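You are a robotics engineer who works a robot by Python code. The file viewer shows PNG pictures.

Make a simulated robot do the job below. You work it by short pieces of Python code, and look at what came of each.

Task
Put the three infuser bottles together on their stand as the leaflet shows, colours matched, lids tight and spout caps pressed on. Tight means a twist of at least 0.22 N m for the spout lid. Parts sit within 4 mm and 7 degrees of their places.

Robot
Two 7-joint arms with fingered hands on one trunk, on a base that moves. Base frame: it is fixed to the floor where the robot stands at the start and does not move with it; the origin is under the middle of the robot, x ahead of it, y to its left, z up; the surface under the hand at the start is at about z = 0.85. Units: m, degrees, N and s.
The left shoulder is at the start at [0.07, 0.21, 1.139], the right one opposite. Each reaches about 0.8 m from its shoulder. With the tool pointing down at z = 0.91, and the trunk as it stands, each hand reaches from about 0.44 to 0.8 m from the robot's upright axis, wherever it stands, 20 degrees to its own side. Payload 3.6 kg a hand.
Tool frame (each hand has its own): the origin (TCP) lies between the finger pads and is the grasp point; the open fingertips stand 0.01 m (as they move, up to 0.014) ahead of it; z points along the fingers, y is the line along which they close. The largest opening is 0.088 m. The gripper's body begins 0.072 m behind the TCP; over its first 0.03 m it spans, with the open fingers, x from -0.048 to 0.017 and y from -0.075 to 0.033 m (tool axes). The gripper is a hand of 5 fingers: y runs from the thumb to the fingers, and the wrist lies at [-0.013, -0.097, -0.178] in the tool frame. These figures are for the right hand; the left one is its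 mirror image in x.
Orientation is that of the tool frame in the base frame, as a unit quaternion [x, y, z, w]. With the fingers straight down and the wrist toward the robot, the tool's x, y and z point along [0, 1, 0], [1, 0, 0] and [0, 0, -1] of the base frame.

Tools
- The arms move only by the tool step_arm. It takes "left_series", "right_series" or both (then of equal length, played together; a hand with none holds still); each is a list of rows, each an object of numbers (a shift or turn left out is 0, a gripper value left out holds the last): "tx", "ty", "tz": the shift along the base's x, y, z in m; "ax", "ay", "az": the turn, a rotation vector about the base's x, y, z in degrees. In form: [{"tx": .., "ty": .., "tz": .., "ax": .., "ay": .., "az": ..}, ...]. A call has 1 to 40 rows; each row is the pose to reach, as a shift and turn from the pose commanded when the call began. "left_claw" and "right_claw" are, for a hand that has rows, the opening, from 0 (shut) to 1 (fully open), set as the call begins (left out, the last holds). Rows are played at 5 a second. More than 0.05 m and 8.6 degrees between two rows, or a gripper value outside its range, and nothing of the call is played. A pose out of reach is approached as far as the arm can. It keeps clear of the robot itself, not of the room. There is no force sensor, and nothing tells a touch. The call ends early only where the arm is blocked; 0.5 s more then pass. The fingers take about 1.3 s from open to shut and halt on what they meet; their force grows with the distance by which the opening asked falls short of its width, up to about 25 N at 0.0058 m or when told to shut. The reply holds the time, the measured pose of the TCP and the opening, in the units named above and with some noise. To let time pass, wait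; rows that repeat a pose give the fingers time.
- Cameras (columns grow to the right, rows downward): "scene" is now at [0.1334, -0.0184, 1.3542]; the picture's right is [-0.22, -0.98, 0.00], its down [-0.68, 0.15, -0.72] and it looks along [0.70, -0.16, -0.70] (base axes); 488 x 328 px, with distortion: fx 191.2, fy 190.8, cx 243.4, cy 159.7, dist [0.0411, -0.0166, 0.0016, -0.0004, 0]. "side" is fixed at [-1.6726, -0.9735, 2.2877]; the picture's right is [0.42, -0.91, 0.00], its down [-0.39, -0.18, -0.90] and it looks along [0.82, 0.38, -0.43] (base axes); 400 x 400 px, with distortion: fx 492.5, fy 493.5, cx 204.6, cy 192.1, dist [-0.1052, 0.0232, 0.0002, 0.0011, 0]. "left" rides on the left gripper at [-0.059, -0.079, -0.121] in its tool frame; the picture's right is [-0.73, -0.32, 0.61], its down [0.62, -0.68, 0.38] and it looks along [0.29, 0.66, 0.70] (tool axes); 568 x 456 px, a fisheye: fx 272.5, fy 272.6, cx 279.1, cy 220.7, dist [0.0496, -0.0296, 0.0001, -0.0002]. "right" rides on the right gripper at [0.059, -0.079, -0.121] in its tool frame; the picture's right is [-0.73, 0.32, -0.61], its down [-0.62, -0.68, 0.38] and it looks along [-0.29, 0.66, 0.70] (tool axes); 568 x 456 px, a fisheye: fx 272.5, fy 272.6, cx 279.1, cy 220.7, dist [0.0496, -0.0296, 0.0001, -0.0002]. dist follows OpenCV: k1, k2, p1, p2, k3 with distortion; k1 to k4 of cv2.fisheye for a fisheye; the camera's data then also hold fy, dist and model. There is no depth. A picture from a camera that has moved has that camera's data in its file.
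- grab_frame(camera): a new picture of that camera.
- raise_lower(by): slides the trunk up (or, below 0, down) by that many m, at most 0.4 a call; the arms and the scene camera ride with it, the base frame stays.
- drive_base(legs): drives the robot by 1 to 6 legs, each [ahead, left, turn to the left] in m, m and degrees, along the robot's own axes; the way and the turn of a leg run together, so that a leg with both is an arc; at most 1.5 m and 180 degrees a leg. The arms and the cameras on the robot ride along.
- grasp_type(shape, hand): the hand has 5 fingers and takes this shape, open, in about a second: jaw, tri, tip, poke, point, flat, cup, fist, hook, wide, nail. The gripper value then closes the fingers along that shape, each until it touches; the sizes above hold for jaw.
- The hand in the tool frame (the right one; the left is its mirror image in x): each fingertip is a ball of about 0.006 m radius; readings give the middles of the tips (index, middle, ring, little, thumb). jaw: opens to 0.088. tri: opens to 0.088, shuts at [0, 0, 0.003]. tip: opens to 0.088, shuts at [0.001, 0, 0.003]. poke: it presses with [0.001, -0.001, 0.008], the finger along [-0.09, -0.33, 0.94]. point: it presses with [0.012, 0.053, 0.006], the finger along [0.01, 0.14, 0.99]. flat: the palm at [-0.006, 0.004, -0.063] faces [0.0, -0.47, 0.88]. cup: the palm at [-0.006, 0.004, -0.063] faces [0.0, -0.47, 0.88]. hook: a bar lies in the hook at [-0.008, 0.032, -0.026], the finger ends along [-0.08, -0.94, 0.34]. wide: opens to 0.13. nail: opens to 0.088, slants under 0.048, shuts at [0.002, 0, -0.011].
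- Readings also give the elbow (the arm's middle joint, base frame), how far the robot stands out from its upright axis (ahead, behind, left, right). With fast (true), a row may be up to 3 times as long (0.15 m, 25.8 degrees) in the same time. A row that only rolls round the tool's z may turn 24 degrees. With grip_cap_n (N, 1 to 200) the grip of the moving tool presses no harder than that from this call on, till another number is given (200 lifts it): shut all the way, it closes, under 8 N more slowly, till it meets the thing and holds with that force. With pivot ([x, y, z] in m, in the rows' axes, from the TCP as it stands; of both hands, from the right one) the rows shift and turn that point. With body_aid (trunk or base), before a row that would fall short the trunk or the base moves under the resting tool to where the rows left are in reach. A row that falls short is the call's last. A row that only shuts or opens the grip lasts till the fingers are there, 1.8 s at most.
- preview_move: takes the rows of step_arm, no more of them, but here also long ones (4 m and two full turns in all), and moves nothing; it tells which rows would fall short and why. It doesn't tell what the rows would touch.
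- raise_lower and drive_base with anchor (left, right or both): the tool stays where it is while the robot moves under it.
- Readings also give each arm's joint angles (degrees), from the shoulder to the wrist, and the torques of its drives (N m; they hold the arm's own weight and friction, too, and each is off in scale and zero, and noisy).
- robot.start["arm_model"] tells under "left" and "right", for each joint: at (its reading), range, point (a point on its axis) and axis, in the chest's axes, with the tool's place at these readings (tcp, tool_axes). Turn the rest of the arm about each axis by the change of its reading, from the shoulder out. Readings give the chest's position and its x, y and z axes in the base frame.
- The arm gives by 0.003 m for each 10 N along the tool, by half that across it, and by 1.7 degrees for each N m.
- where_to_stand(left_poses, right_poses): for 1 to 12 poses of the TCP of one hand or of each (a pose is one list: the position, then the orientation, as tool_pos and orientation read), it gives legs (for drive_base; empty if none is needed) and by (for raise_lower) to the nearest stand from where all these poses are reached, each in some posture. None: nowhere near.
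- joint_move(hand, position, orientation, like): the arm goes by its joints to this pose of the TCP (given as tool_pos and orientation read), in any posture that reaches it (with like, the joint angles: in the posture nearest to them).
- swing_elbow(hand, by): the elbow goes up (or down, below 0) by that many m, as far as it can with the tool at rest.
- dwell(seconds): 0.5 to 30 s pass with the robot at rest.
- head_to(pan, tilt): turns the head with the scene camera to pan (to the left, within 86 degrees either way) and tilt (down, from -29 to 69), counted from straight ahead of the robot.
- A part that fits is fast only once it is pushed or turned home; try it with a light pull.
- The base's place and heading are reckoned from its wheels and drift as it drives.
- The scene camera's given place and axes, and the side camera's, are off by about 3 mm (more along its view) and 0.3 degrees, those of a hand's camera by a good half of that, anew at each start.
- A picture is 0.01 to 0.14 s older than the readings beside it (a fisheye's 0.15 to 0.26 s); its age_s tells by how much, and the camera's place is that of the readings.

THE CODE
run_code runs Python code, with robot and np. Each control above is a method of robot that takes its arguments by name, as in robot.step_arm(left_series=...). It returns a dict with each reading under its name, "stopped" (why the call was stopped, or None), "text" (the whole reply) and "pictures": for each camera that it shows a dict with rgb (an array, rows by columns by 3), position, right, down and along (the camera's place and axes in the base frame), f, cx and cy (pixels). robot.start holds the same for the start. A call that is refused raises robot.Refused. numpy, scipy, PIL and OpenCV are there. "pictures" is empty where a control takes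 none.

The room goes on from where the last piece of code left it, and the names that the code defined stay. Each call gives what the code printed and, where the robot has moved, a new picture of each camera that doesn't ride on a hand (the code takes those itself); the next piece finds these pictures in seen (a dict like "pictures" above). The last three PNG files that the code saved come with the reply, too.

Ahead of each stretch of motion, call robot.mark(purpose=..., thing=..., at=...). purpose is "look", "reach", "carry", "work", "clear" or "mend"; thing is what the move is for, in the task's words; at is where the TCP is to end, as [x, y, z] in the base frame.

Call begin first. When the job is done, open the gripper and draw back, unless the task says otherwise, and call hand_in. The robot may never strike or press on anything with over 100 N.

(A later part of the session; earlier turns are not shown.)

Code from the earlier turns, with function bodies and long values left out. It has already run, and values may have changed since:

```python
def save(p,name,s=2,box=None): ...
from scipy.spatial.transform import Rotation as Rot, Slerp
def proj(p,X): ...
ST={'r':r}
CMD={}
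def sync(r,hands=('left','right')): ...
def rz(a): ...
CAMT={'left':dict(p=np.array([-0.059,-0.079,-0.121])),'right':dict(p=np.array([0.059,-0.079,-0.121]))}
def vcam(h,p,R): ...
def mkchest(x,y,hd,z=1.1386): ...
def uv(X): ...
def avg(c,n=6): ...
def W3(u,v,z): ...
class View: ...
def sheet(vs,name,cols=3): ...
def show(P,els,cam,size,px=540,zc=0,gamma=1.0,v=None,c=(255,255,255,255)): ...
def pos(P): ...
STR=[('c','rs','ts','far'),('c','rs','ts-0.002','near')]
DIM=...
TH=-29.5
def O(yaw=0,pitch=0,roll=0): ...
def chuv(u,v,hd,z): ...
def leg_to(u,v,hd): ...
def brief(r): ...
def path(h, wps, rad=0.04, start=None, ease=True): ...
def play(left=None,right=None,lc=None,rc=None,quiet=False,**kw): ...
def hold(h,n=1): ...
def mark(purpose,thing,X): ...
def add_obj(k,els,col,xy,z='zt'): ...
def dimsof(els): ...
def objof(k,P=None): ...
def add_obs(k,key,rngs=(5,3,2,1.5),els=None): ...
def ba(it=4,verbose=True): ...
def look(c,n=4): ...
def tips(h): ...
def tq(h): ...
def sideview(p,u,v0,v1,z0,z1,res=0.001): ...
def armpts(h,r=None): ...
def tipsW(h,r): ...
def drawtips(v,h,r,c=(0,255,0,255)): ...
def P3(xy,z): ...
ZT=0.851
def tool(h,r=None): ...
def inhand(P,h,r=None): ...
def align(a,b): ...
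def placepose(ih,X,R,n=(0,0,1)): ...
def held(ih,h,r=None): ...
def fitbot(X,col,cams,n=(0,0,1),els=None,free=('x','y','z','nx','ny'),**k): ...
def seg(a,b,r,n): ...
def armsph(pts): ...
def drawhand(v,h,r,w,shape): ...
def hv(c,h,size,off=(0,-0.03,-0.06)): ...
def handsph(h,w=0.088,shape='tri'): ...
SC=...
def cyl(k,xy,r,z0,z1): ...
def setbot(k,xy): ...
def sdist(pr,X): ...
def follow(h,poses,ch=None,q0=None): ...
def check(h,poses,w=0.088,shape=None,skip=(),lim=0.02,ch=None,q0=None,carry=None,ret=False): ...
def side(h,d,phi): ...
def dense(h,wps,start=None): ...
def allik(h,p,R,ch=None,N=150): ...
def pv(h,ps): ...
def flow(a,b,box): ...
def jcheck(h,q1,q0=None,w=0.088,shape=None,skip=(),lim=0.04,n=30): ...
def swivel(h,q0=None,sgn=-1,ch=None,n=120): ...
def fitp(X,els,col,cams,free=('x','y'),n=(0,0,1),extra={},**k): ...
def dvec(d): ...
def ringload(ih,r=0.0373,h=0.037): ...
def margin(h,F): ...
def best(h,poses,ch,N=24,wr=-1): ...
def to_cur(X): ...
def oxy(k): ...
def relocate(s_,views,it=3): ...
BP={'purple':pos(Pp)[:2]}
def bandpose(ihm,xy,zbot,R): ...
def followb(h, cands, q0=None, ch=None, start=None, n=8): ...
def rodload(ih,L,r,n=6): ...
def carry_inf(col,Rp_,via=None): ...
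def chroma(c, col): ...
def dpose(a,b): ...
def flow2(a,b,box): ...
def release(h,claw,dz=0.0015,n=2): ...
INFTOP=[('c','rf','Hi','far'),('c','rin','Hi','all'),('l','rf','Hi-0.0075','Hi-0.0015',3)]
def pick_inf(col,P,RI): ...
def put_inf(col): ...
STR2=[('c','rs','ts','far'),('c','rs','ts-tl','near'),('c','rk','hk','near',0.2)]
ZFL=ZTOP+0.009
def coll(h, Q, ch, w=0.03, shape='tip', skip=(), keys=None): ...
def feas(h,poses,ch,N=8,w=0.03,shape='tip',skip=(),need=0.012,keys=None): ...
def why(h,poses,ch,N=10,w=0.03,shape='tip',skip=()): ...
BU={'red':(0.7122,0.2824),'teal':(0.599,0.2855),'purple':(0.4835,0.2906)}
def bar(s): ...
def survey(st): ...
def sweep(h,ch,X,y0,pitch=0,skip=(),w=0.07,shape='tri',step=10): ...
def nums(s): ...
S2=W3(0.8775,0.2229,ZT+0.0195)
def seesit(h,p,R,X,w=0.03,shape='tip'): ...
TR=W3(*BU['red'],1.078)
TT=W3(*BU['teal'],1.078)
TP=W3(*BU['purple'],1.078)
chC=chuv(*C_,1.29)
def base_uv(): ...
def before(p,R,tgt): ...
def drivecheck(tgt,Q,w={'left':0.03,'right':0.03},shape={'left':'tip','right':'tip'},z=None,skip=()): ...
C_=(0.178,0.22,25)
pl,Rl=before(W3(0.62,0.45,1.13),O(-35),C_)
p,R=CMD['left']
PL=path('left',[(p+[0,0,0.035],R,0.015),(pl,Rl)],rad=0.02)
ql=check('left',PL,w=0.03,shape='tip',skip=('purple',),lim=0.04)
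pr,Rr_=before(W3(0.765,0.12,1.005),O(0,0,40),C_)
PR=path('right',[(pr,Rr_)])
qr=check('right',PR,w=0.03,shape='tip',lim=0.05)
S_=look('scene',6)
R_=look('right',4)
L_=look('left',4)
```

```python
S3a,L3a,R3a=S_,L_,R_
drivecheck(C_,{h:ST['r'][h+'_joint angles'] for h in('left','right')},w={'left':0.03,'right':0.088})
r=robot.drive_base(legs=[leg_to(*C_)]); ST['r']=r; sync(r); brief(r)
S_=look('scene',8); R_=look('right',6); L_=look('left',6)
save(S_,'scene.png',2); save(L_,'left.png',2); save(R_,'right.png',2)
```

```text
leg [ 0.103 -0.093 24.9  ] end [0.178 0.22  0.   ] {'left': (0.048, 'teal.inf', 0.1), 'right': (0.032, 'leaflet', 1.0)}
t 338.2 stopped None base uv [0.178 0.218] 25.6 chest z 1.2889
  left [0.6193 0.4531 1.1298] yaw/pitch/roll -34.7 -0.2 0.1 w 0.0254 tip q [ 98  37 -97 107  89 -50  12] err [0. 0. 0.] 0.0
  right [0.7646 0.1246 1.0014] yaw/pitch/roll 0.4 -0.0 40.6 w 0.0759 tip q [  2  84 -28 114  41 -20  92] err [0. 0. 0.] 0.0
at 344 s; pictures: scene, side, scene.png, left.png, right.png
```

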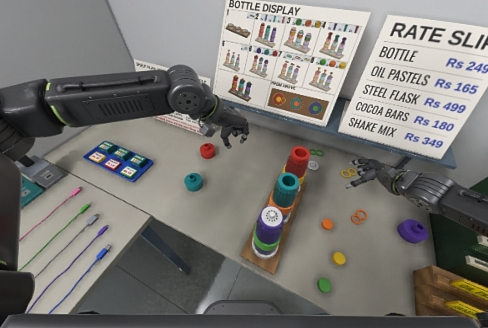

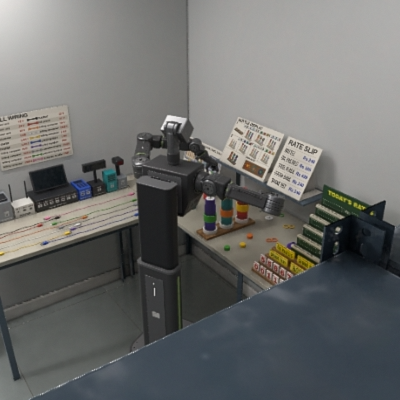

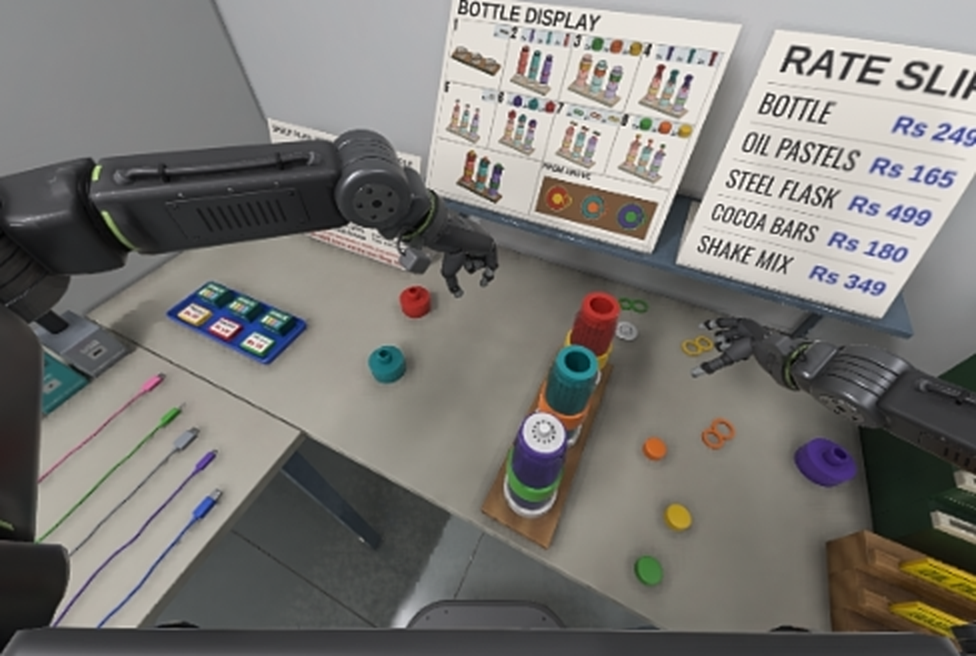

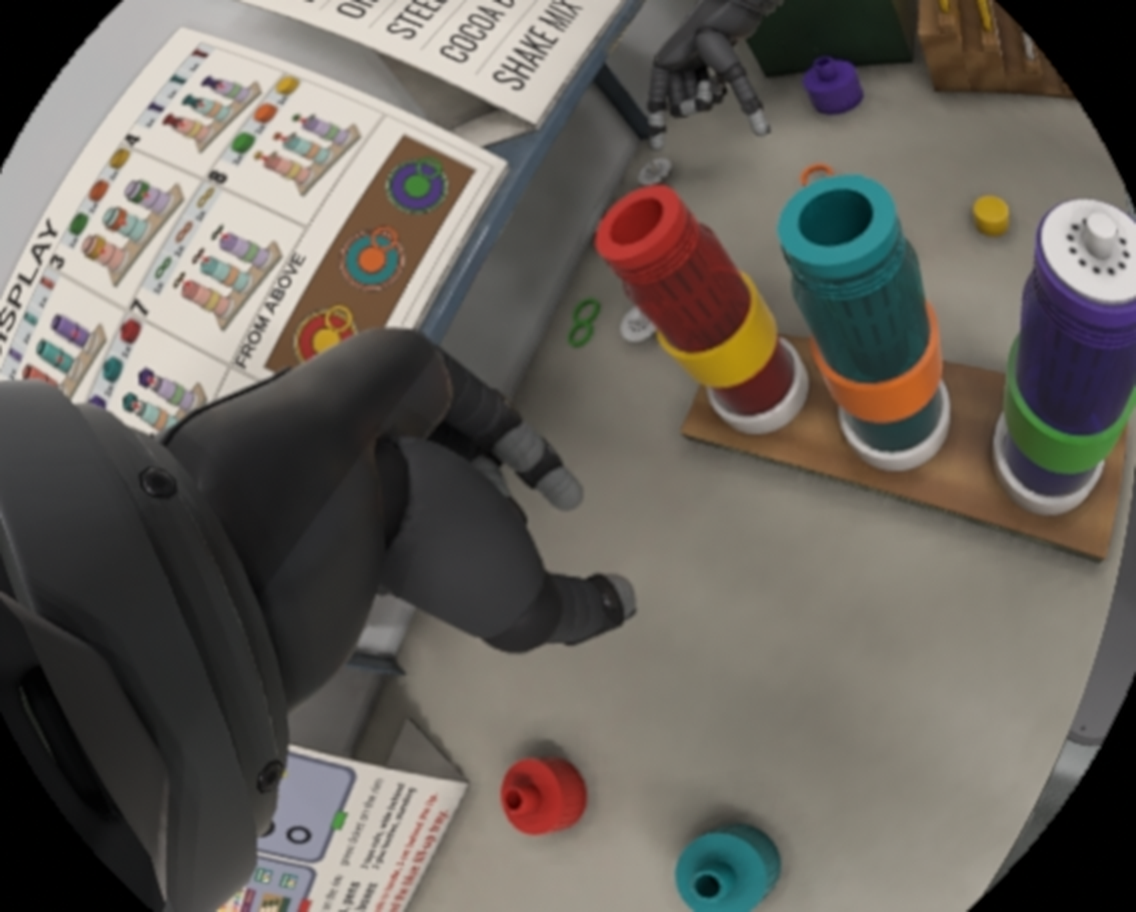

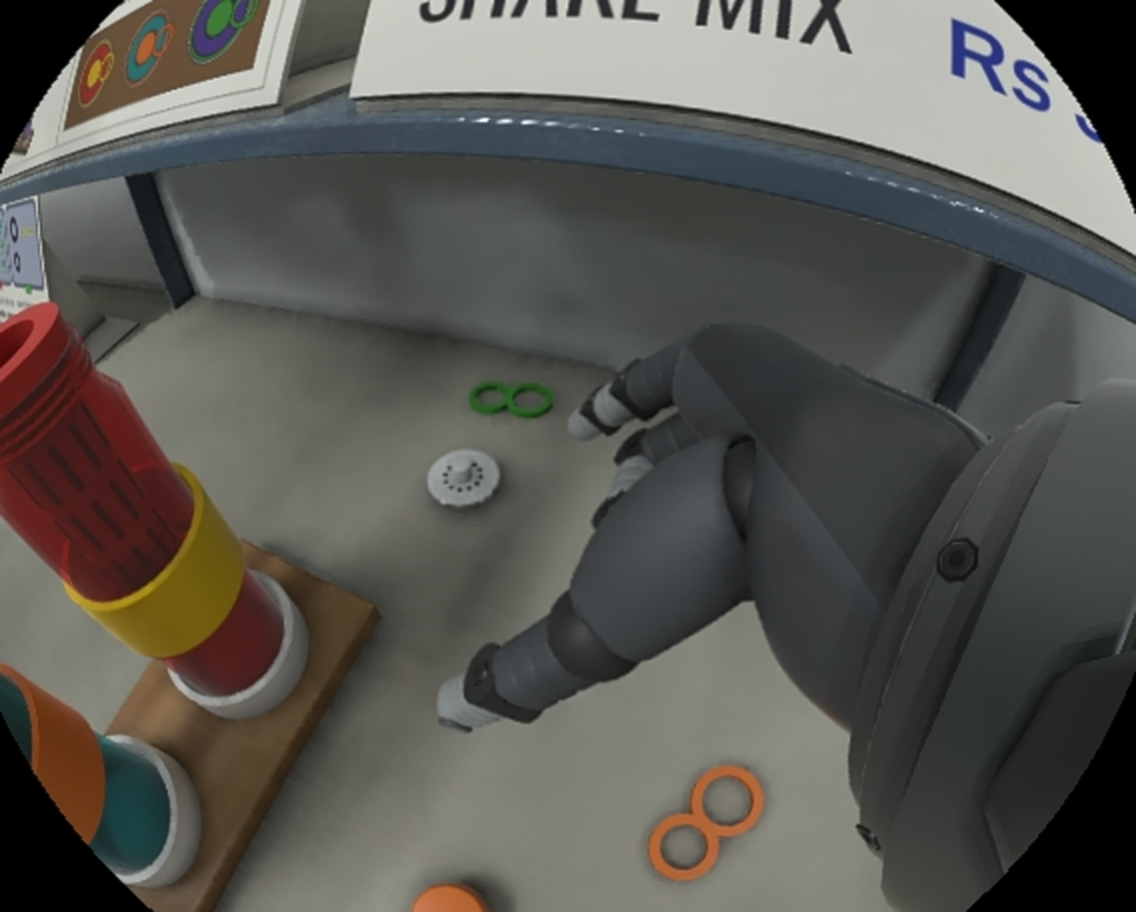

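```python
KS=['cap_orange','cap_yellow','cap_green','lid_red','lid_teal','lid_purple','str2','str3']
old={k:oxy(k).copy() for k in KS}
relocate(4,[('s4',S_,'cap_orange cap_yellow cap_green lid_red lid_teal lid_purple str2'),('l4',L_,'cap_yellow lid_red lid_purple str3'),('r4',R_,'str2')])
def rigid(old,new):
    A=np.array([old[k][:2] for k in old]); B=np.array([new[k][:2] for k in old]); a=A-A.mean(0); b=B-B.mean(0)
    th=np.arctan2((a[:,0]*b[:,1]-a[:,1]*b[:,0]).sum(),(a*b).sum()); M=np.array([[np.cos(th),-np.sin(th)],[np.sin(th),np.cos(th)]])
    print('turn %.2f'%np.degrees(th),'shift',uv(B.mean(0)-A.mean(0)))
    return lambda X:np.r_[M@(np.array(X)[:2]-A.mean(0))+B.mean(0),np.array(X)[2:]]
cv=rigid(old,{k:oxy(k) for k in KS})
for k in KS: print(k,uv(oxy(k)))
for k in BP: print(k,uv(BP[k]),uv(cv(BP[k])))
```

```text
scene [ 0.8 -0.4 -7.3] [ 0.33 -0.13 -0.22] [np.float64(-0.4508), np.float64(-0.3696), np.float64(-0.0001)] sd [np.float64(0.6), np.float64(0.7), np.float64(0.8)]
left [-1.3  0.9 -3.2] [-0.01 -0.01  0.08] [np.float64(-0.061), np.float64(-0.0262), np.float64(-0.0002)] sd [np.float64(0.5), np.float64(0.4), np.float64(0.6)]
right [-0.   2.9  0.8] [-0.26  0.18 -0.1 ] [np.float64(-0.0956), np.float64(-0.2446), np.float64(-0.0006)] sd [np.float64(0.5), np.float64(0.4), np.float64(0.7)]
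zt 0.8511 (0.7) {'rn': 27.8, 'H': 196.6, 'rb': 32.0, 'hr': 72.7, 'rr': 35.3, 'ro': 37.3, 'hb': 37.3, 'rc': 15.8, 'hc': 18.1, 'rf': 26.7, 'Hi': 117.9, 'rt': 17.0, 'rin': 16.9, 'rl': 32.7, 'hl': 34.5, 'rsi': 8.1, 'hs': 55.6, 'rs': 23.6, 'ts': 9.1, 'rso': 40.0, 'hso': 39.9, 'tb': 18.5, 'rsoi': 34.9, 'rsob': 33.6, 'ri': 33.5, 'r1': 17.1, 'r2': 19.0, 'rk': 6.0, 'hk': 19.5, 'tl': 1.3}
stance {0: [np.float64(5.4), np.float64(-0.8), 0.17], 1: [np.float64(1.2), np.float64(-2.1), 0.17], 2: [np.float64(-0.0), np.float64(0.0), -0.0], 3: [np.float64(3.0), np.float64(1.1), 0.02], 4: [np.float64(1.1), np.float64(0.0), -0.2]}
median 0.13 worst [('cap_green', 'R0', 0.59), ('band_orange', 'R3', 0.48), ('cap_green', 'R3', 0.63), ('bot_red', 'R10', 0.51), ('band_yellow', 'L10', 0.47), ('bot_red', 'L9', 0.45), ('cap_yellow', 'S25', 0.47)]
turn 0.22 shift [0.0014 0.0038]
cap_orange [0.6413 0.1278]
cap_yellow [0.5491 0.079 ]
cap_green [0.4619 0.1064]
lid_red [0.7478 0.6715]
lid_teal [0.5822 0.6303]
lid_purple [ 0.7352 -0.1181]
str2 [0.8789 0.2275]
str3 [ 0.9622 -0.0037]
purple [0.4835 0.2906] [0.4845 0.2936]
teal [0.599  0.2855] [0.6001 0.289 ]
red [0.7115 0.2822] [0.7126 0.2861]
at 344 s; pictures: none, as the robot has not moved
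```

```python
DIM.update(rs=0.0238,ts=0.0085,Hi=0.1185,rin=0.0171,rf=0.0268)
def upd_scene(cv):
    for k in list(BP): BP[k]=cv(BP[k])
    for k,pr in list(SC.items()):
        if pr[0]=='c': a=uv(cv(W3(pr[1],pr[2],0))); SC[k]=('c',a[0],a[1])+tuple(pr[3:])
upd_scene(cv)
vs=[]
for k in ('red','teal'):
    P=fitp(P3(BP[k],ZFL-DIM['Hi']),INFTOP,k,[S_,L_],free=('x','y','z'),rngs=(3,2,1.5))
    for c in (S_,L_):
        fitp(P3(BP[k],ZFL-DIM['Hi']),INFTOP,k,[c],rngs=(3,2,1.5))
        vs.append(show(P,INFTOP,c,0.08,400,zc=DIM['Hi']))
P2=fitp(P3(oxy('str2'),ZT),STR2,'white',[R_],rngs=(3,2,1.5)); fitp(P3(oxy('str2'),ZT),STR,'white',[S_],rngs=(2,1.5))
vs+=[show(P2,STR2,c,0.08,400,zc=0.01,c=(255,0,0,255)) for c in (S_,R_)]
sheet(vs,'v.png',4)
```

```text
x=0.7609(0.1) y=-0.1021(0.1) z=0.9575(0.1) n [79, 80] e 0.07 
  at [0.7125 0.2858 0.9575] tilt [0. 0.]
x=0.7616(0.1) y=-0.1026(0.1) n [79] e 0.07 
  at [0.7134 0.2858 0.956 ] tilt [0. 0.]
x=0.7617(0.1) y=-0.1043(0.1) n [80] e 0.07 
  at [0.7143 0.2843 0.956 ] tilt [0. 0.]
x=0.6634(0.0) y=-0.0447(0.1) z=0.9573(0.1) n [80, 80] e 0.07 
  at [0.5994 0.2877 0.9573] tilt [0. 0.]
x=0.6639(0.1) y=-0.0448(0.1) n [80] e 0.08 
  at [0.5999 0.288  0.956 ] tilt [0. 0.]
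x=0.6633(0.0) y=-0.0462(0.0) n [80] e 0.05 
  at [0.6001 0.2865 0.956 ] tilt [0. 0.]
x=0.8776(0.1) y=-0.2342(0.1) n [65] e 0.08 
  at [0.8792 0.2283 0.851 ] tilt [0. 0.]
x=0.8763(0.3) y=-0.2369(0.4) n [29] e 0.15 
  at [0.8794 0.2253 0.851 ] tilt [0. 0.]
at 344 s; pictures: v.png
```

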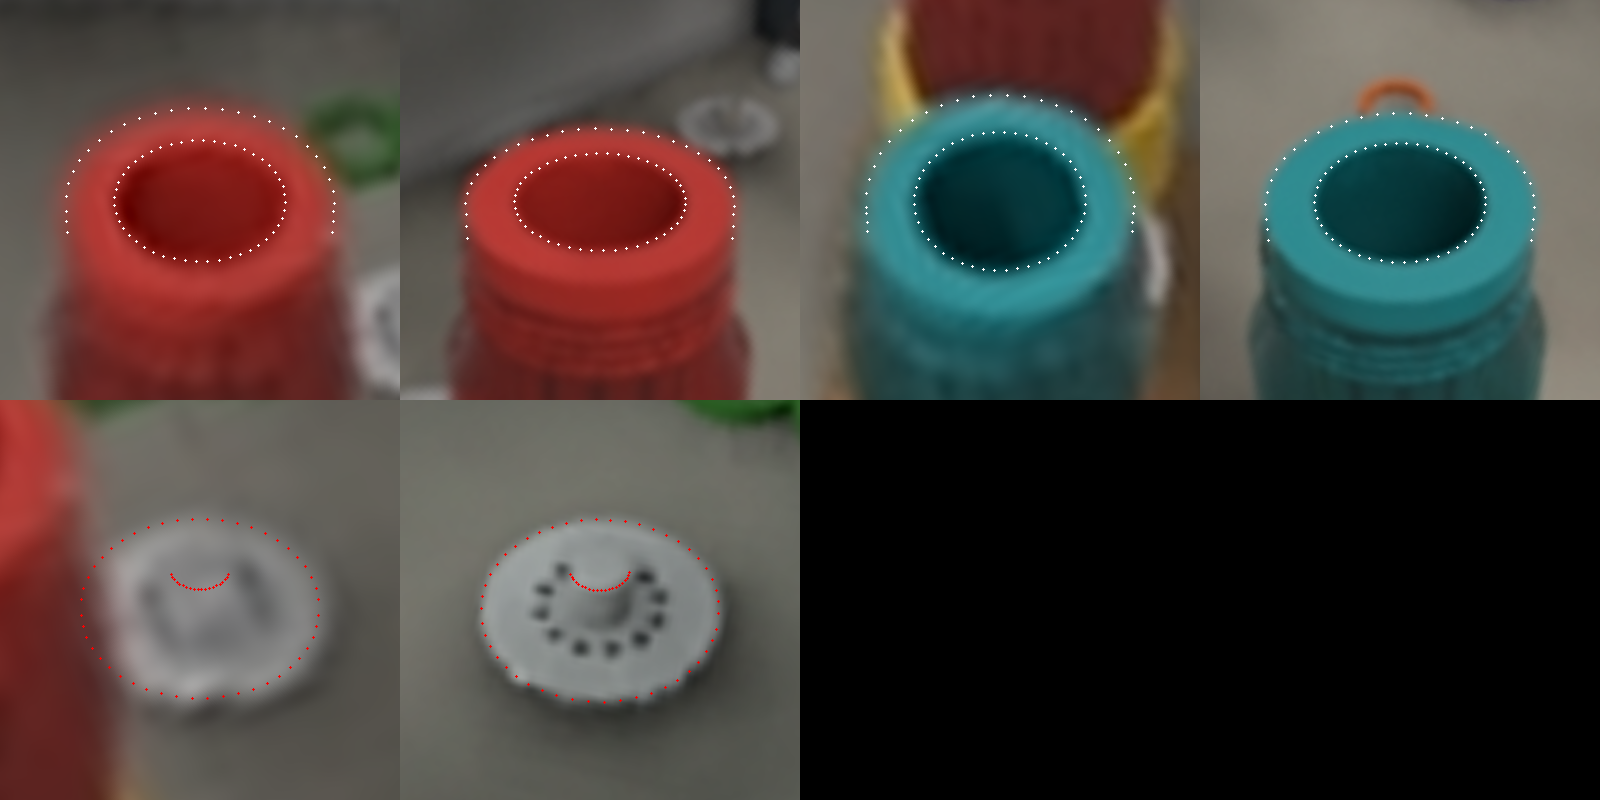

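```python
BP['red']=W3(0.7128,0.2858,0)[:2]; BP['teal']=W3(0.5996,0.2878,0)[:2]
Rs=O(0,0,40); G=P3(pos(P2),ZT+0.0168)-Rs.apply([0,0,0.003])
PR=path('right',[(W3(0.80,0.16,0.935),Rs),(G+[0,0,0.014],Rs,0.03)],rad=0.06)
check('right',PR+[(G,Rs)],w=0.03,shape='tip',skip=('str2',),lim=0.05); print(pv('right',PR))
```

```text
right 8 rows; ik fails [] q end [36, 42, -50, 63, 63, -20, 47] | table:tip 12@7, leaflet:wrist 25@4, shelf:wrist 32@5
every row is in reach
at 346 s; pictures: scene, side
```

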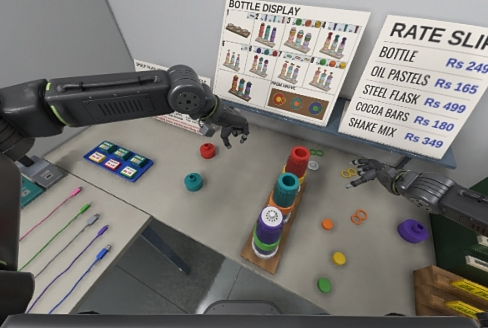

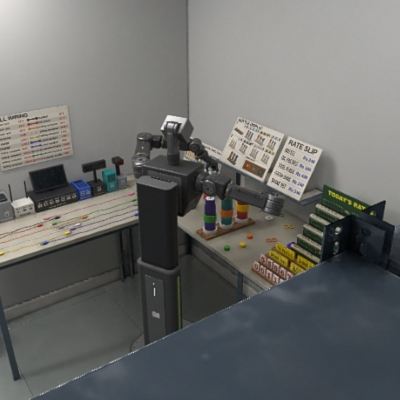

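```python
mark('reach','second strainer',G)
play(right=PR,rc=0.3,grip_cap_n=6)
R_=look('right',5); S_=look('scene',5)
P2=fitp(pos(P2),STR2,'white',[R_],rngs=(4,2,1.5))
print(tips('right'))
vs=[drawtips(show(P2,STR2,c,0.10,560,zc=0.015,c=(255,0,0,255)),'right',ST['r']) for c in (S_,R_)]
sheet(vs,'v.png')
```

```text
t 348.1 stopped None base uv [0.177 0.218] 25.6 chest z 1.2888
  left [0.6177 0.4538 1.1305] yaw/pitch/roll -34.7 -0.1 0.0 w 0.0254 tip q [ 98  37 -97 107  89 -50  12] err [-1.6  0.7  0.7] 0.1
  right [0.8775 0.2264 0.8878] yaw/pitch/roll 0.1 0.1 40.2 w 0.0239 tip q [ 34  45 -48  69  58 -22  52] err [-1.7  0.1  3.7] 0.2
x=0.8766(0.1) y=-0.2361(0.0) n [18] e 0.07 
  at [0.8792 0.2262 0.851 ] tilt [0. 0.]
[[-0.0005  0.0162  0.0039]
 [-0.0067 -0.0029 -0.0405]
 [-0.0213 -0.0059 -0.0462]
 [-0.0302 -0.0067 -0.0519]
 [ 0.     -0.0179  0.0029]]
at 348 s; pictures: scene, side, v.png
```

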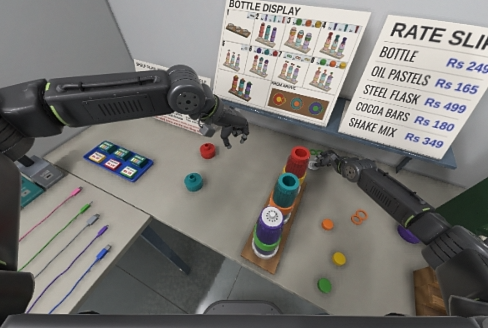

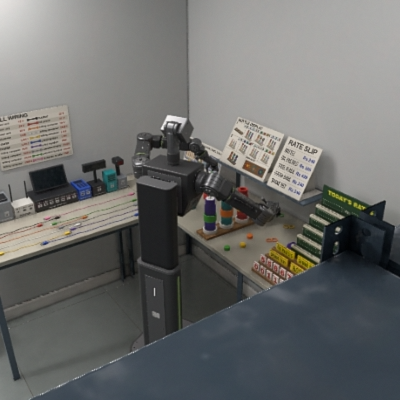

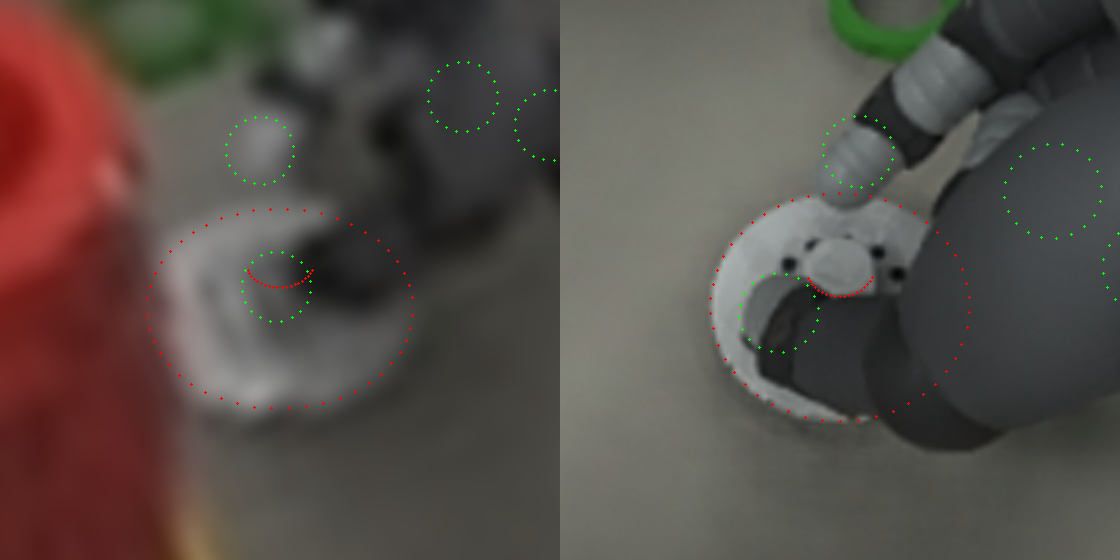

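```python
g=robot.grab_frame(camera='right'); print([k for k in g.keys()]); print(g['text'][:600])
print(uv(R_['raw']['position']),uv(g['pictures']['right']['position']), uv(vcam('right',*tool('right'))['position']))
```

```text
['stopped', 'text', 'taken', 'pictures']
taken
[0.7983 0.1939 1.0168] [0.7983 0.1939 1.0168] [0.7982 0.1935 1.0182]
at 348 s; pictures: none, as the robot has not moved
```

```python
def toolof(c):
    P=c.get('raw',c); h=c['name']; M=np.array([P['right'],P['down'],P['along']]).T@CAMT[h]['R'].T; R=Rot.from_matrix(M)
    return P['position']-R.apply(CAMT[h]['p']),R
def fresh(h,n=4):
    c=avg(h,n); c['name']=h; p,R=toolof(c); ST['r']=dict(ST['r']); ST['r'][h+'_tool_pos']=list(p); ST['r'][h+'_orientation']=list(R.as_quat()); return p,R
p,R=fresh('right'); print(uv(p),uv(CMD['right'][0]))
K=W3(0.8792,0.2268,ZT+0.0168); d=K-(p+R.apply([0,0,0.0032])); print('move',uv(d))
p1=CMD['right'][0]+d
play(right=path('right',[(p1,Rs,0.008)]),quiet=True); print(uv(fresh('right')[0]+Rs.apply([0,0,0.0032])))
```

```text
[0.8776 0.2262 0.8863] [0.8792 0.2264 0.8841]
move [ 0.0016 -0.0015 -0.016 ]
[0.8789 0.2275 0.8671]
at 350 s; pictures: scene, side
```

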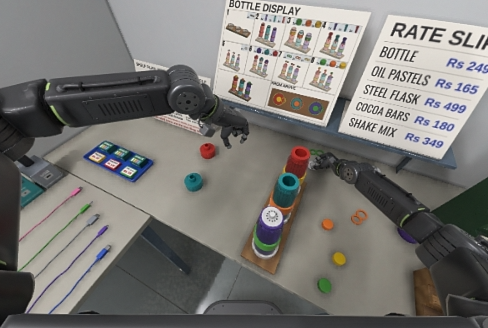

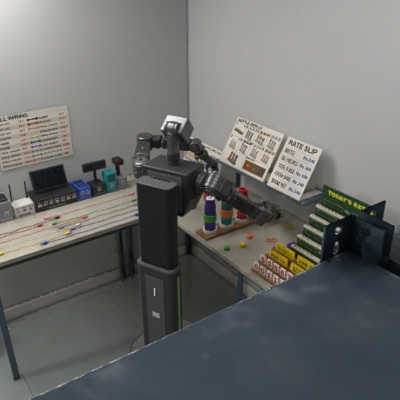

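```python
play(right=hold('right',3),rc=0,grip_cap_n=6); print(tips('right')[[0,4]])
R_=look('right',4); L_=look('left',4); S_=look('scene',4)
P2=fitp(pos(P2),STR2,'white',[R_],rngs=(3,2,1.5))
sheet([drawtips(show(P2,STR2,c,0.09,480,zc=0.015,c=(255,0,0,255)),'right',ST['r']) for c in (S_,R_,L_)],'v.png')
```

```text
t 352.1 stopped None base uv [0.177 0.218] 25.6 chest z 1.2888
  left [0.6179 0.454  1.1303] yaw/pitch/roll -34.7 -0.1 0.0 w 0.0254 tip q [ 98  37 -97 107  89 -50  12] err [-1.3  1.   0.5] 0.1
  right [0.8786 0.2254 0.8708] yaw/pitch/roll -0.0 0.1 40.0 w 0.005 tip q [ 35  43 -49  64  62 -20  48] err [-2.2  0.5  2.7] 0.1
[[ 0.0009  0.0094  0.0038]
 [-0.0004 -0.011   0.003 ]]
x=0.8743(0.4) y=-0.2351(0.3) n [13] e 0.44 
  at [0.8768 0.2259 0.851 ] tilt [0. 0.]
at 352 s; pictures: scene, side, v.png
```

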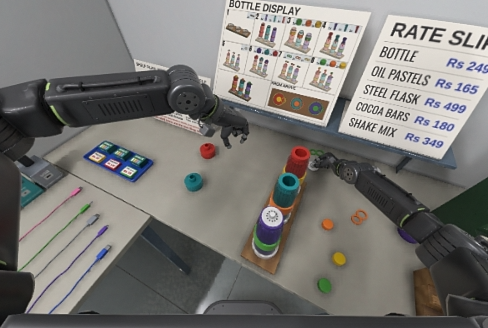

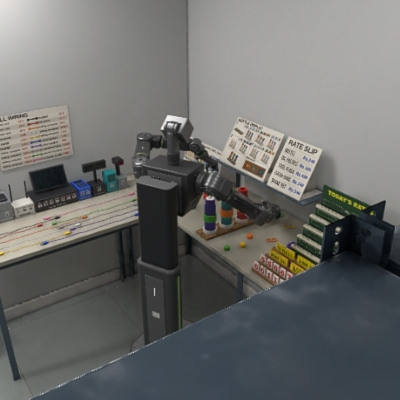

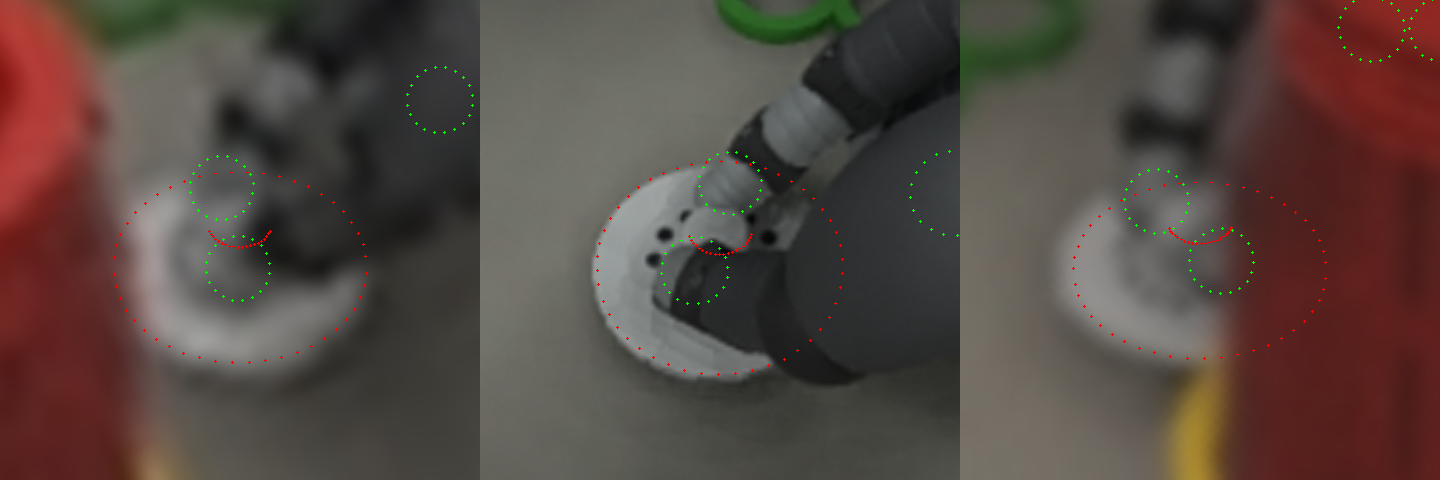

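```python
p,R=fresh('right'); ih=(R.inv().apply(W3(0.8778,0.2268,ZT)-p),R.inv().apply([0,0,1.])); print(ih)
ZSTR=ZFL-0.004+0.001
pt,Rt=placepose(ih,P3(BP['red'],ZSTR+0.014),O(45,0,40))
p0=CMD['right'][0]
PR=path('right',[(p0+[0,0,0.02],Rs,0.012),(W3(0.77,0.16,0.925),O(8,0,40),0.035),(W3(0.72,0.17,1.115),O(35,0,40)),(pt+[0,0,0.015],Rt,0.03),(pt,Rt,0.012)],rad=0.05)
load=(np.array([ih[0]+ih[1]*0.008+Rs.inv().apply([0.02*np.cos(a),0.02*np.sin(a),0]) for a in np.arange(8)*np.pi/4]),np.full(8,0.005))
check('right',PR,w=0.012,shape='tip',skip=('str2',),lim=0.04,carry=load); print(pv('right',PR))
```

```text
(array([-0.0109, -0.0009,  0.015 ]), array([ 0.6404,  0.0015, -0.7681]))
right 16 rows; ik fails [] q end [47, 59, -44, 104, 95, -55, 23] | table:load 7@0, red.inf:load 14@15, leaflet:palm 23@8, red.neck:load 23@15, shelf:palm 23@8
every row is in reach
at 352 s; pictures: scene, side
```

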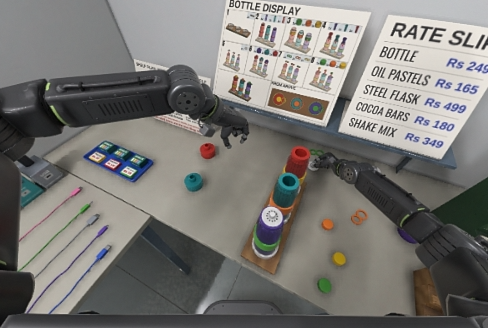

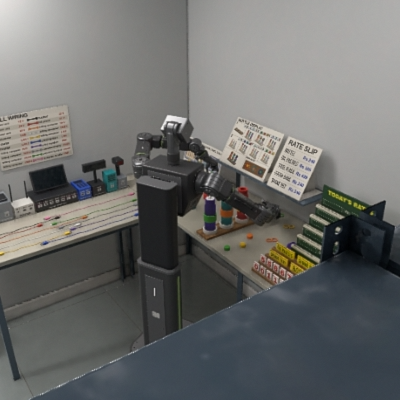

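```python
PR=path('right',[(p0+[0,0,0.02],Rs,0.012),(W3(0.745,0.16,0.925),O(8,0,40),0.035),(W3(0.71,0.17,1.115),O(35,0,40)),(pt+[0,0,0.015],Rt,0.03),(pt,Rt,0.012)],rad=0.05)
check('right',PR,w=0.012,shape='tip',skip=('str2',),lim=0.04,carry=load)
mark('carry','second strainer to the red infuser',pt-[0,0,0.014])
play(right=PR); SC.pop('str2'); print(tips('right')[[0,4]])
def trio(n=4): 
    global S_,L_,R_
    S_=look('scene',n+2); L_=look('left',n); R_=look('right',n); return S_,L_,R_
trio(); fresh('right'); X,n=held(ih,'right')
PS=fitp(X,STR,'white',[S_,L_,R_],free=('x','y','z','nx','ny'),n=n,rngs=(5,3,2,1.5))
sheet([show(PS,STR2,c,0.10,520,zc=0.0,c=(0,0,255,255)) for c in (S_,L_,R_)],'v.png')
```

```text
right 17 rows; ik fails [] q end [46, 58, -43, 104, 95, -55, 23] | table:load 7@0, red.inf:load 14@16, red.neck:load 23@16, leaflet:wrist 30@2, shelf:wrist 33@1, board:load 37@4
t 356.2 stopped None base uv [0.177 0.218] 25.6 chest z 1.2882
  left [0.6178 0.454  1.1304] yaw/pitch/roll -34.7 -0.1 0.0 w 0.0254 tip q [ 98  37 -97 107  89 -50  12] err [-1.4  0.9  0.6] 0.1
  right [0.7115 0.2854 1.1056] yaw/pitch/roll 44.9 0.1 39.9 w 0.0065 tip q [ 46  59 -42 106  94 -55  25] err [-2.8 -0.2  1.6] 0.1
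[[ 0.0009  0.0094  0.0038]
 [ 0.0012 -0.0116  0.002 ]]
x=0.7569(0.1) y=-0.1013(0.1) z=1.0856(0.1) nx=0.0885(10.4) ny=0.0108(7.2) n [36, 33, 25] e 0.25 
  at [0.7086 0.2845 1.0856] tilt [4.1 3. ]
at 356 s; pictures: scene, side, v.png
```

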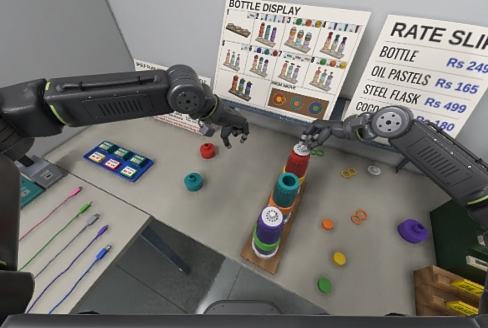

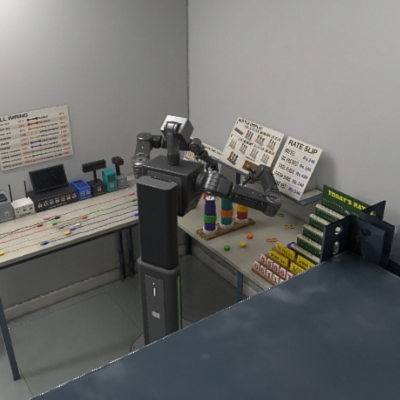

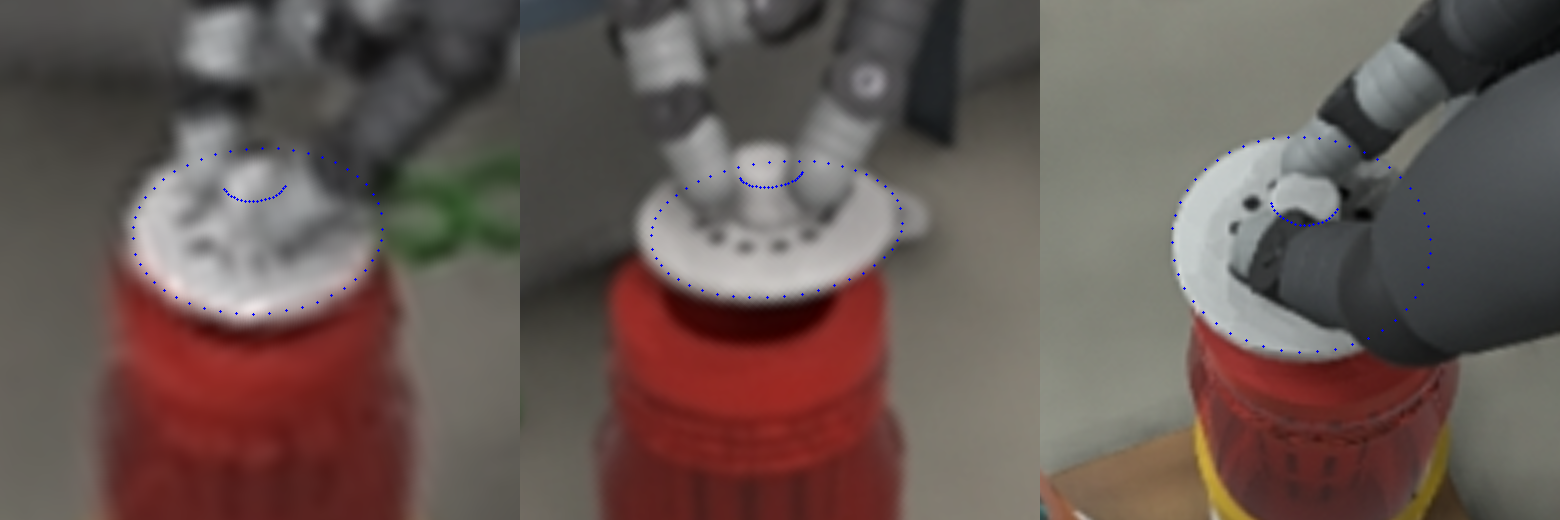

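```python
def goto_rel(h,p1,R1):
    # turn a wanted true pose into a command, keeping the present tracking offset
    p,R=tool(h); return CMD[h][0]+(np.array(p1)-p), R1*R.inv()*CMD[h][1]
ih=inhand(PS,'right'); print(ih)
p1,R1=placepose(ih,P3(BP['red'],ZSTR-0.0005),tool('right')[1]); p1,R1=goto_rel('right',p1,R1)
play(right=path('right',[(p1+[0,0,0.007],R1,0.005),(p1,R1,0.004)],rad=0.004))
trio(); fresh('right'); X,n=held(ih,'right'); print(uv(X))
PS=fitp(X,STR,'white',[S_,L_,R_],free=('x','y','z','nx','ny'),n=n,rngs=(4,2,1.5))
sheet([View(c,P3(BP['red'],ZFL),0.09,520) for c in (S_,L_,R_)],'v.png')
```

```text
(array([-0.0126, -0.0031,  0.0165]), array([ 0.6269,  0.0882, -0.7741]))
t 357.5 stopped None base uv [0.177 0.218] 25.6 chest z 1.2883
  left [0.618  0.454  1.1303] yaw/pitch/roll -34.7 -0.1 0.0 w 0.0254 tip q [ 98  37 -97 107  89 -50  12] err [-1.3  0.9  0.5] 0.1
  right [0.7149 0.2861 1.0919] yaw/pitch/roll 49.2 6.7 38.8 w 0.0063 tip q [ 42  60 -43 106  94 -48  20] err [-2.1  0.4  2.3] 0.1
[0.7143 0.2867 1.0725]
x=0.7633(0.1) y=-0.1021(0.1) z=1.0721(0.1) nx=-0.0130(7.5) ny=-0.0076(6.0) n [33, 37, 28] e 0.22 
  at [0.7146 0.287  1.0721] tilt [-0.4 -0.7]
at 358 s; pictures: scene, side, v.png
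```

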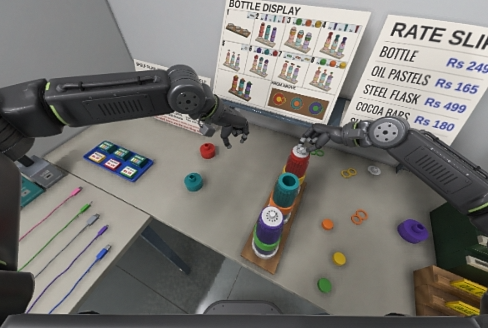

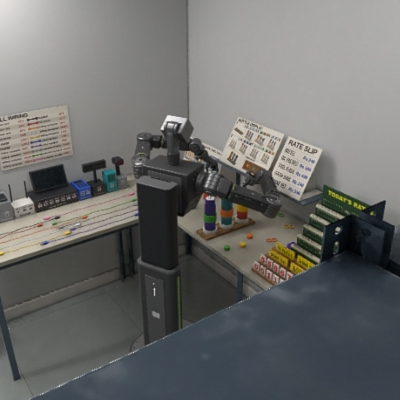

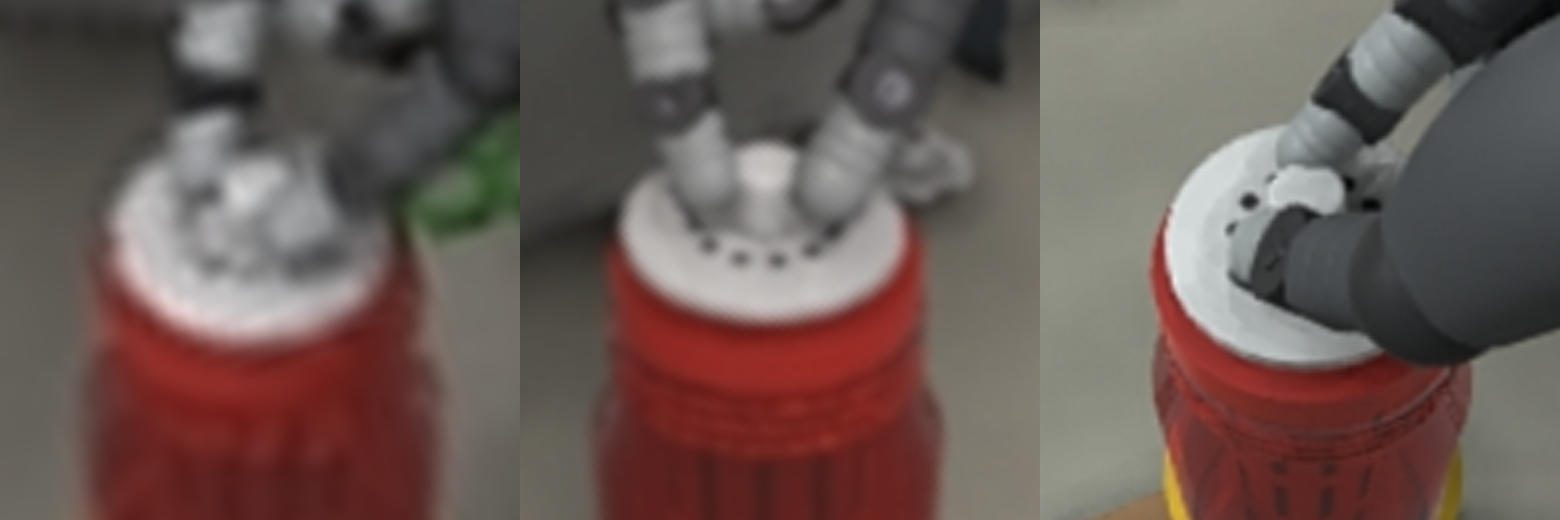

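```python
p,R=CMD['right']
mark('clear','second strainer',p+[0,0,0.025])
play(right=[(p+W3(-0.0007,-0.0004,-0.0012),R)]*2,rc=0.3,quiet=True)
trio(); cyl('red.str',BP['red'],0.024,1.07,1.089)
P3s=fitp(P3(oxy('str3'),ZT),STR,'white',[S_],rngs=(2,1.5))
sheet([View(c,P3(BP['red'],ZFL),0.09,400) for c in (S_,L_,R_)]+[show(P3s,STR2,S_,0.2,400,c=(255,0,0,255))],'v.png',4)
Rs3=O(-38,0,40); G3=P3((pos(P3s)+oxy('str3'))/2,ZT+0.0168)-Rs3.apply([0,0,0.003]); p,R=CMD['right']
PR=path('right',[(p+[0,0,0.022],R,0.012),(W3(0.71,0.16,1.11),O(30,0,40)),(W3(0.76,0.06,0.93),O(-25,0,40)),(G3+W3(-0.03,0.005,0.022),Rs3),(G3+[0,0,0.014],Rs3,0.02)],rad=0.06)
check('right',PR+[(G3,Rs3)],w=0.03,shape='tip',skip=('str3','red.str'),lim=0.04); print(pv('right',PR))
```

```text
x=0.8362(0.5) y=-0.4781(0.5) n [11] e 0.01 
  at [ 0.9632 -0.0043  0.851 ] tilt [0. 0.]
Traceback (most recent call last):
  File "code116", line 8, in <module>
    Rs3=O(-38,0,40); G3=P3((pos(P3s)+oxy('str3'))/2,ZT+0.0168)-Rs3.apply([0,0,0.003]); p,R=CMD['right']
                            ~~~~~~~~^~~~~~~~~~~~
ValueError: operands could not be broadcast together with shapes (3,) (2,)
at 359 s; pictures: scene, side, v.png
```

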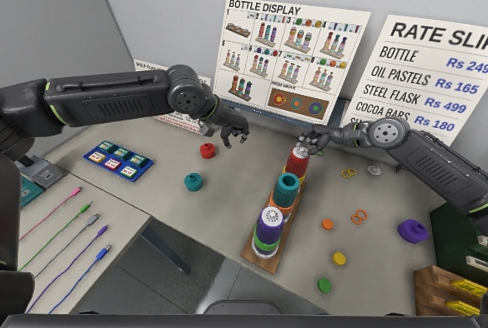

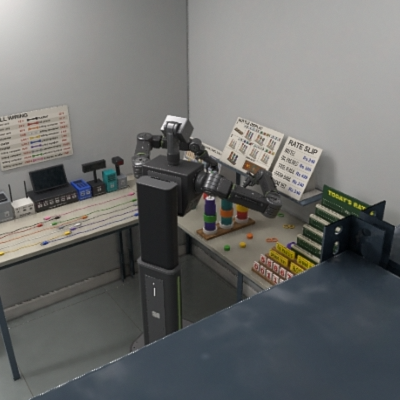

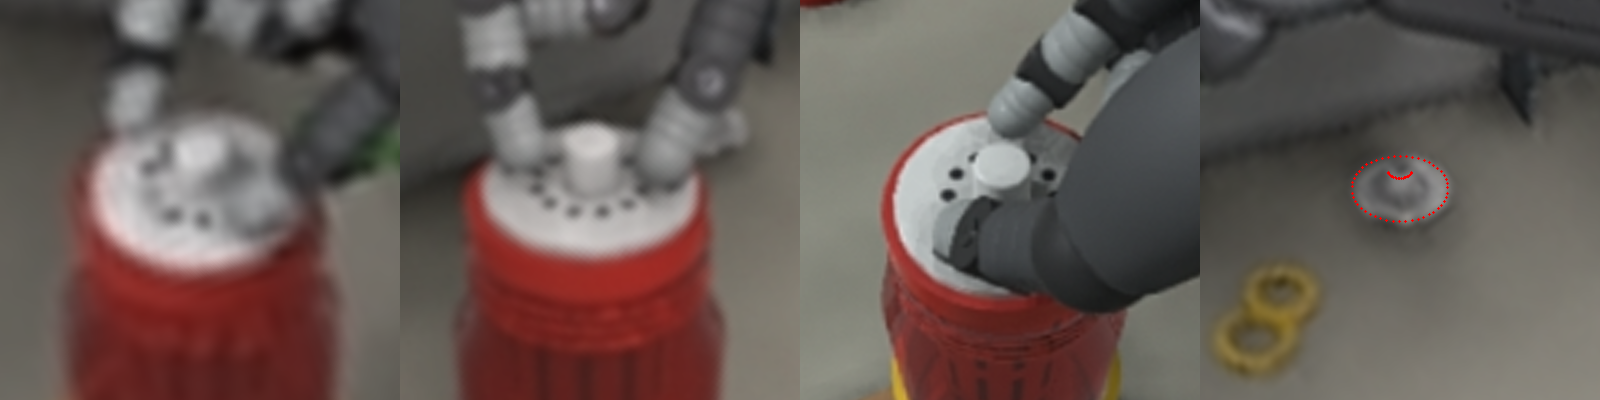

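```python
Rs3=O(-38,0,40); G3=W3(0.9627,-0.004,ZT+0.0168)-Rs3.apply([0,0,0.003]); p,R=CMD['right']
PR=path('right',[(p+[0,0,0.022],R,0.012),(W3(0.705,0.16,1.11),O(30,0,40)),(W3(0.745,0.07,0.93),O(-25,0,40)),(G3+W3(-0.03,0.005,0.022),Rs3),(G3+[0,0,0.014],Rs3,0.02)],rad=0.06)
check('right',PR+[(G3,Rs3)],w=0.03,shape='tip',skip=('str3','red.str'),lim=0.04); print(pv('right',PR))
```

```text
right 20 rows; ik fails [] q end [49, 55, -80, 49, 21, -13, 131] | red.inf:tip 10@0, table:tip 12@19, red.neck:tip 19@0, postR:finger 24@18, leaflet:fore 24@18, shelf:wrist 25@17, wall:finger 33@18
every row is in reach
at 359 s; pictures: scene, side
```

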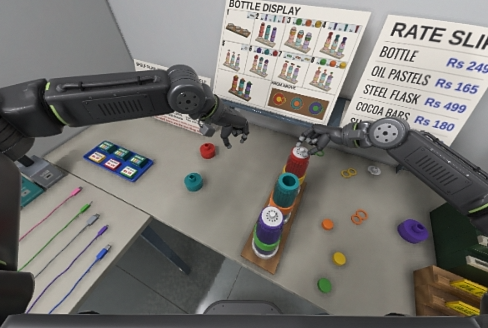

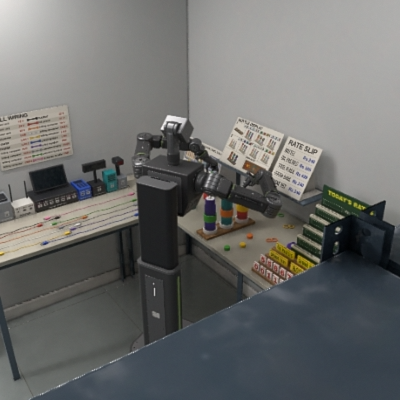

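```python
F=follow('right',PR); Q=np.array([f[0] for f in F]); print(abs(np.diff(Q,axis=0)).max(1).round()); print(Q[-8:].round())
if abs(np.diff(Q,axis=0)).max()<25:
    mark('reach','third strainer',G3)
    play(right=PR); R_=look('right',5); S_=look('scene',5); p,R=fresh('right')
    P3s=fitp(W3(0.9627,-0.004,ZT),STR2,'white',[R_],rngs=(4,2,1.5))
    print(uv(p+R.apply([0,0,0.0032])),tips('right')[[0,4]])
    sheet([drawtips(show(P3s,STR2,c,0.10,560,zc=0.015,c=(255,0,0,255)),'right',ST['r']) for c in (S_,R_)],'v.png')
```

```text
[ 2.  6.  9. 11. 10. 23. 39. 30. 17. 10.  5.  8.  9. 10. 11. 10.  9.  4.]
[[ 30.  85. -72. 114.  -8. -36. 156.]
 [ 31.  81. -72. 106.  -6. -35. 155.]
 [ 34.  77. -71.  97.  -1. -32. 151.]
 [ 37.  73. -72.  86.   4. -28. 146.]
 [ 41.  68. -73.  76.  10. -24. 141.]
 [ 45.  63. -76.  66.  15. -21. 136.]
 [ 48.  59. -79.  57.  20. -16. 132.]
 [ 50.  58. -81.  53.  23. -15. 130.]]
at 359 s; pictures: none, as the robot has not moved
```

```python
p,R=CMD['right']
def jsteps(h,ps,q0=None):
    F=follow(h,ps,q0=q0); Q=np.array([ST['r'][h+'_joint angles'] if q0 is None else q0]+[f[0] for f in F]); print('  jstep',abs(np.diff(Q,axis=0)).max(1).round().astype(int).tolist(),'margin',margin(h,F))
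for y3,yf in ((10,-32),(0,-32),(15,-28)):
    Rs3=O(yf,0,40); G3=W3(0.9627,-0.004,ZT+0.0168)-Rs3.apply([0,0,0.003])
    PR=path('right',[(p+[0,0,0.022],R,0.012),(W3(0.705,0.16,1.11),O(40,0,40)),(W3(0.74,0.08,0.925),O(y3,0,40)),(G3+W3(-0.03,0.005,0.022),Rs3),(G3+[0,0,0.014],Rs3,0.02)],rad=0.06)
    check('right',PR+[(G3,Rs3)],w=0.03,shape='tip',skip=('str3','red.str'),lim=0.04); jsteps('right',PR)
```

```text
right 19 rows; ik fails [] q end [59, 54, -103, 44, 156, 3, 7] | red.inf:tip 10@0, table:tip 12@18, leaflet:fore 17@17, red.neck:tip 19@0, shelf:fore 22@17, postR:finger 24@17, wall:finger 29@17, grack2:elbow 39@14
  jstep [1, 1, 5, 7, 8, 9, 9, 8, 7, 5, 15, 24, 11, 9, 8, 8, 9, 4] margin (1.0, 5)
right 19 rows; ik fails [] q end [32, 48, -35, 44, 59, -17, 57] | red.inf:tip 10@0, table:tip 12@18, red.neck:tip 19@0, postR:finger 24@17, shelf:wrist 24@16, leaflet:wrist 28@14, wall:finger 29@17
  jstep [1, 1, 5, 7, 8, 10, 11, 10, 36, 38, 8, 7, 8, 8, 9, 9, 9, 5] margin (31.401422739976056, 6)
right 19 rows; ik fails [] q end [52, 54, -87, 40, 144, -4, 6] | red.inf:tip 10@0, table:tip 12@18, red.neck:tip 19@0, leaflet:fore 22@17, shelf:wrist 23@15, postR:finger 23@17, wall:finger 27@17, grack2:fore 34@12
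  jstep [1, 1, 5, 7, 8, 8, 8, 7, 7, 5, 6, 13, 21, 18, 9, 8, 9, 5] margin (13.584514809283093, 5)
at 359 s; pictures: none, as the robot has not moved
```

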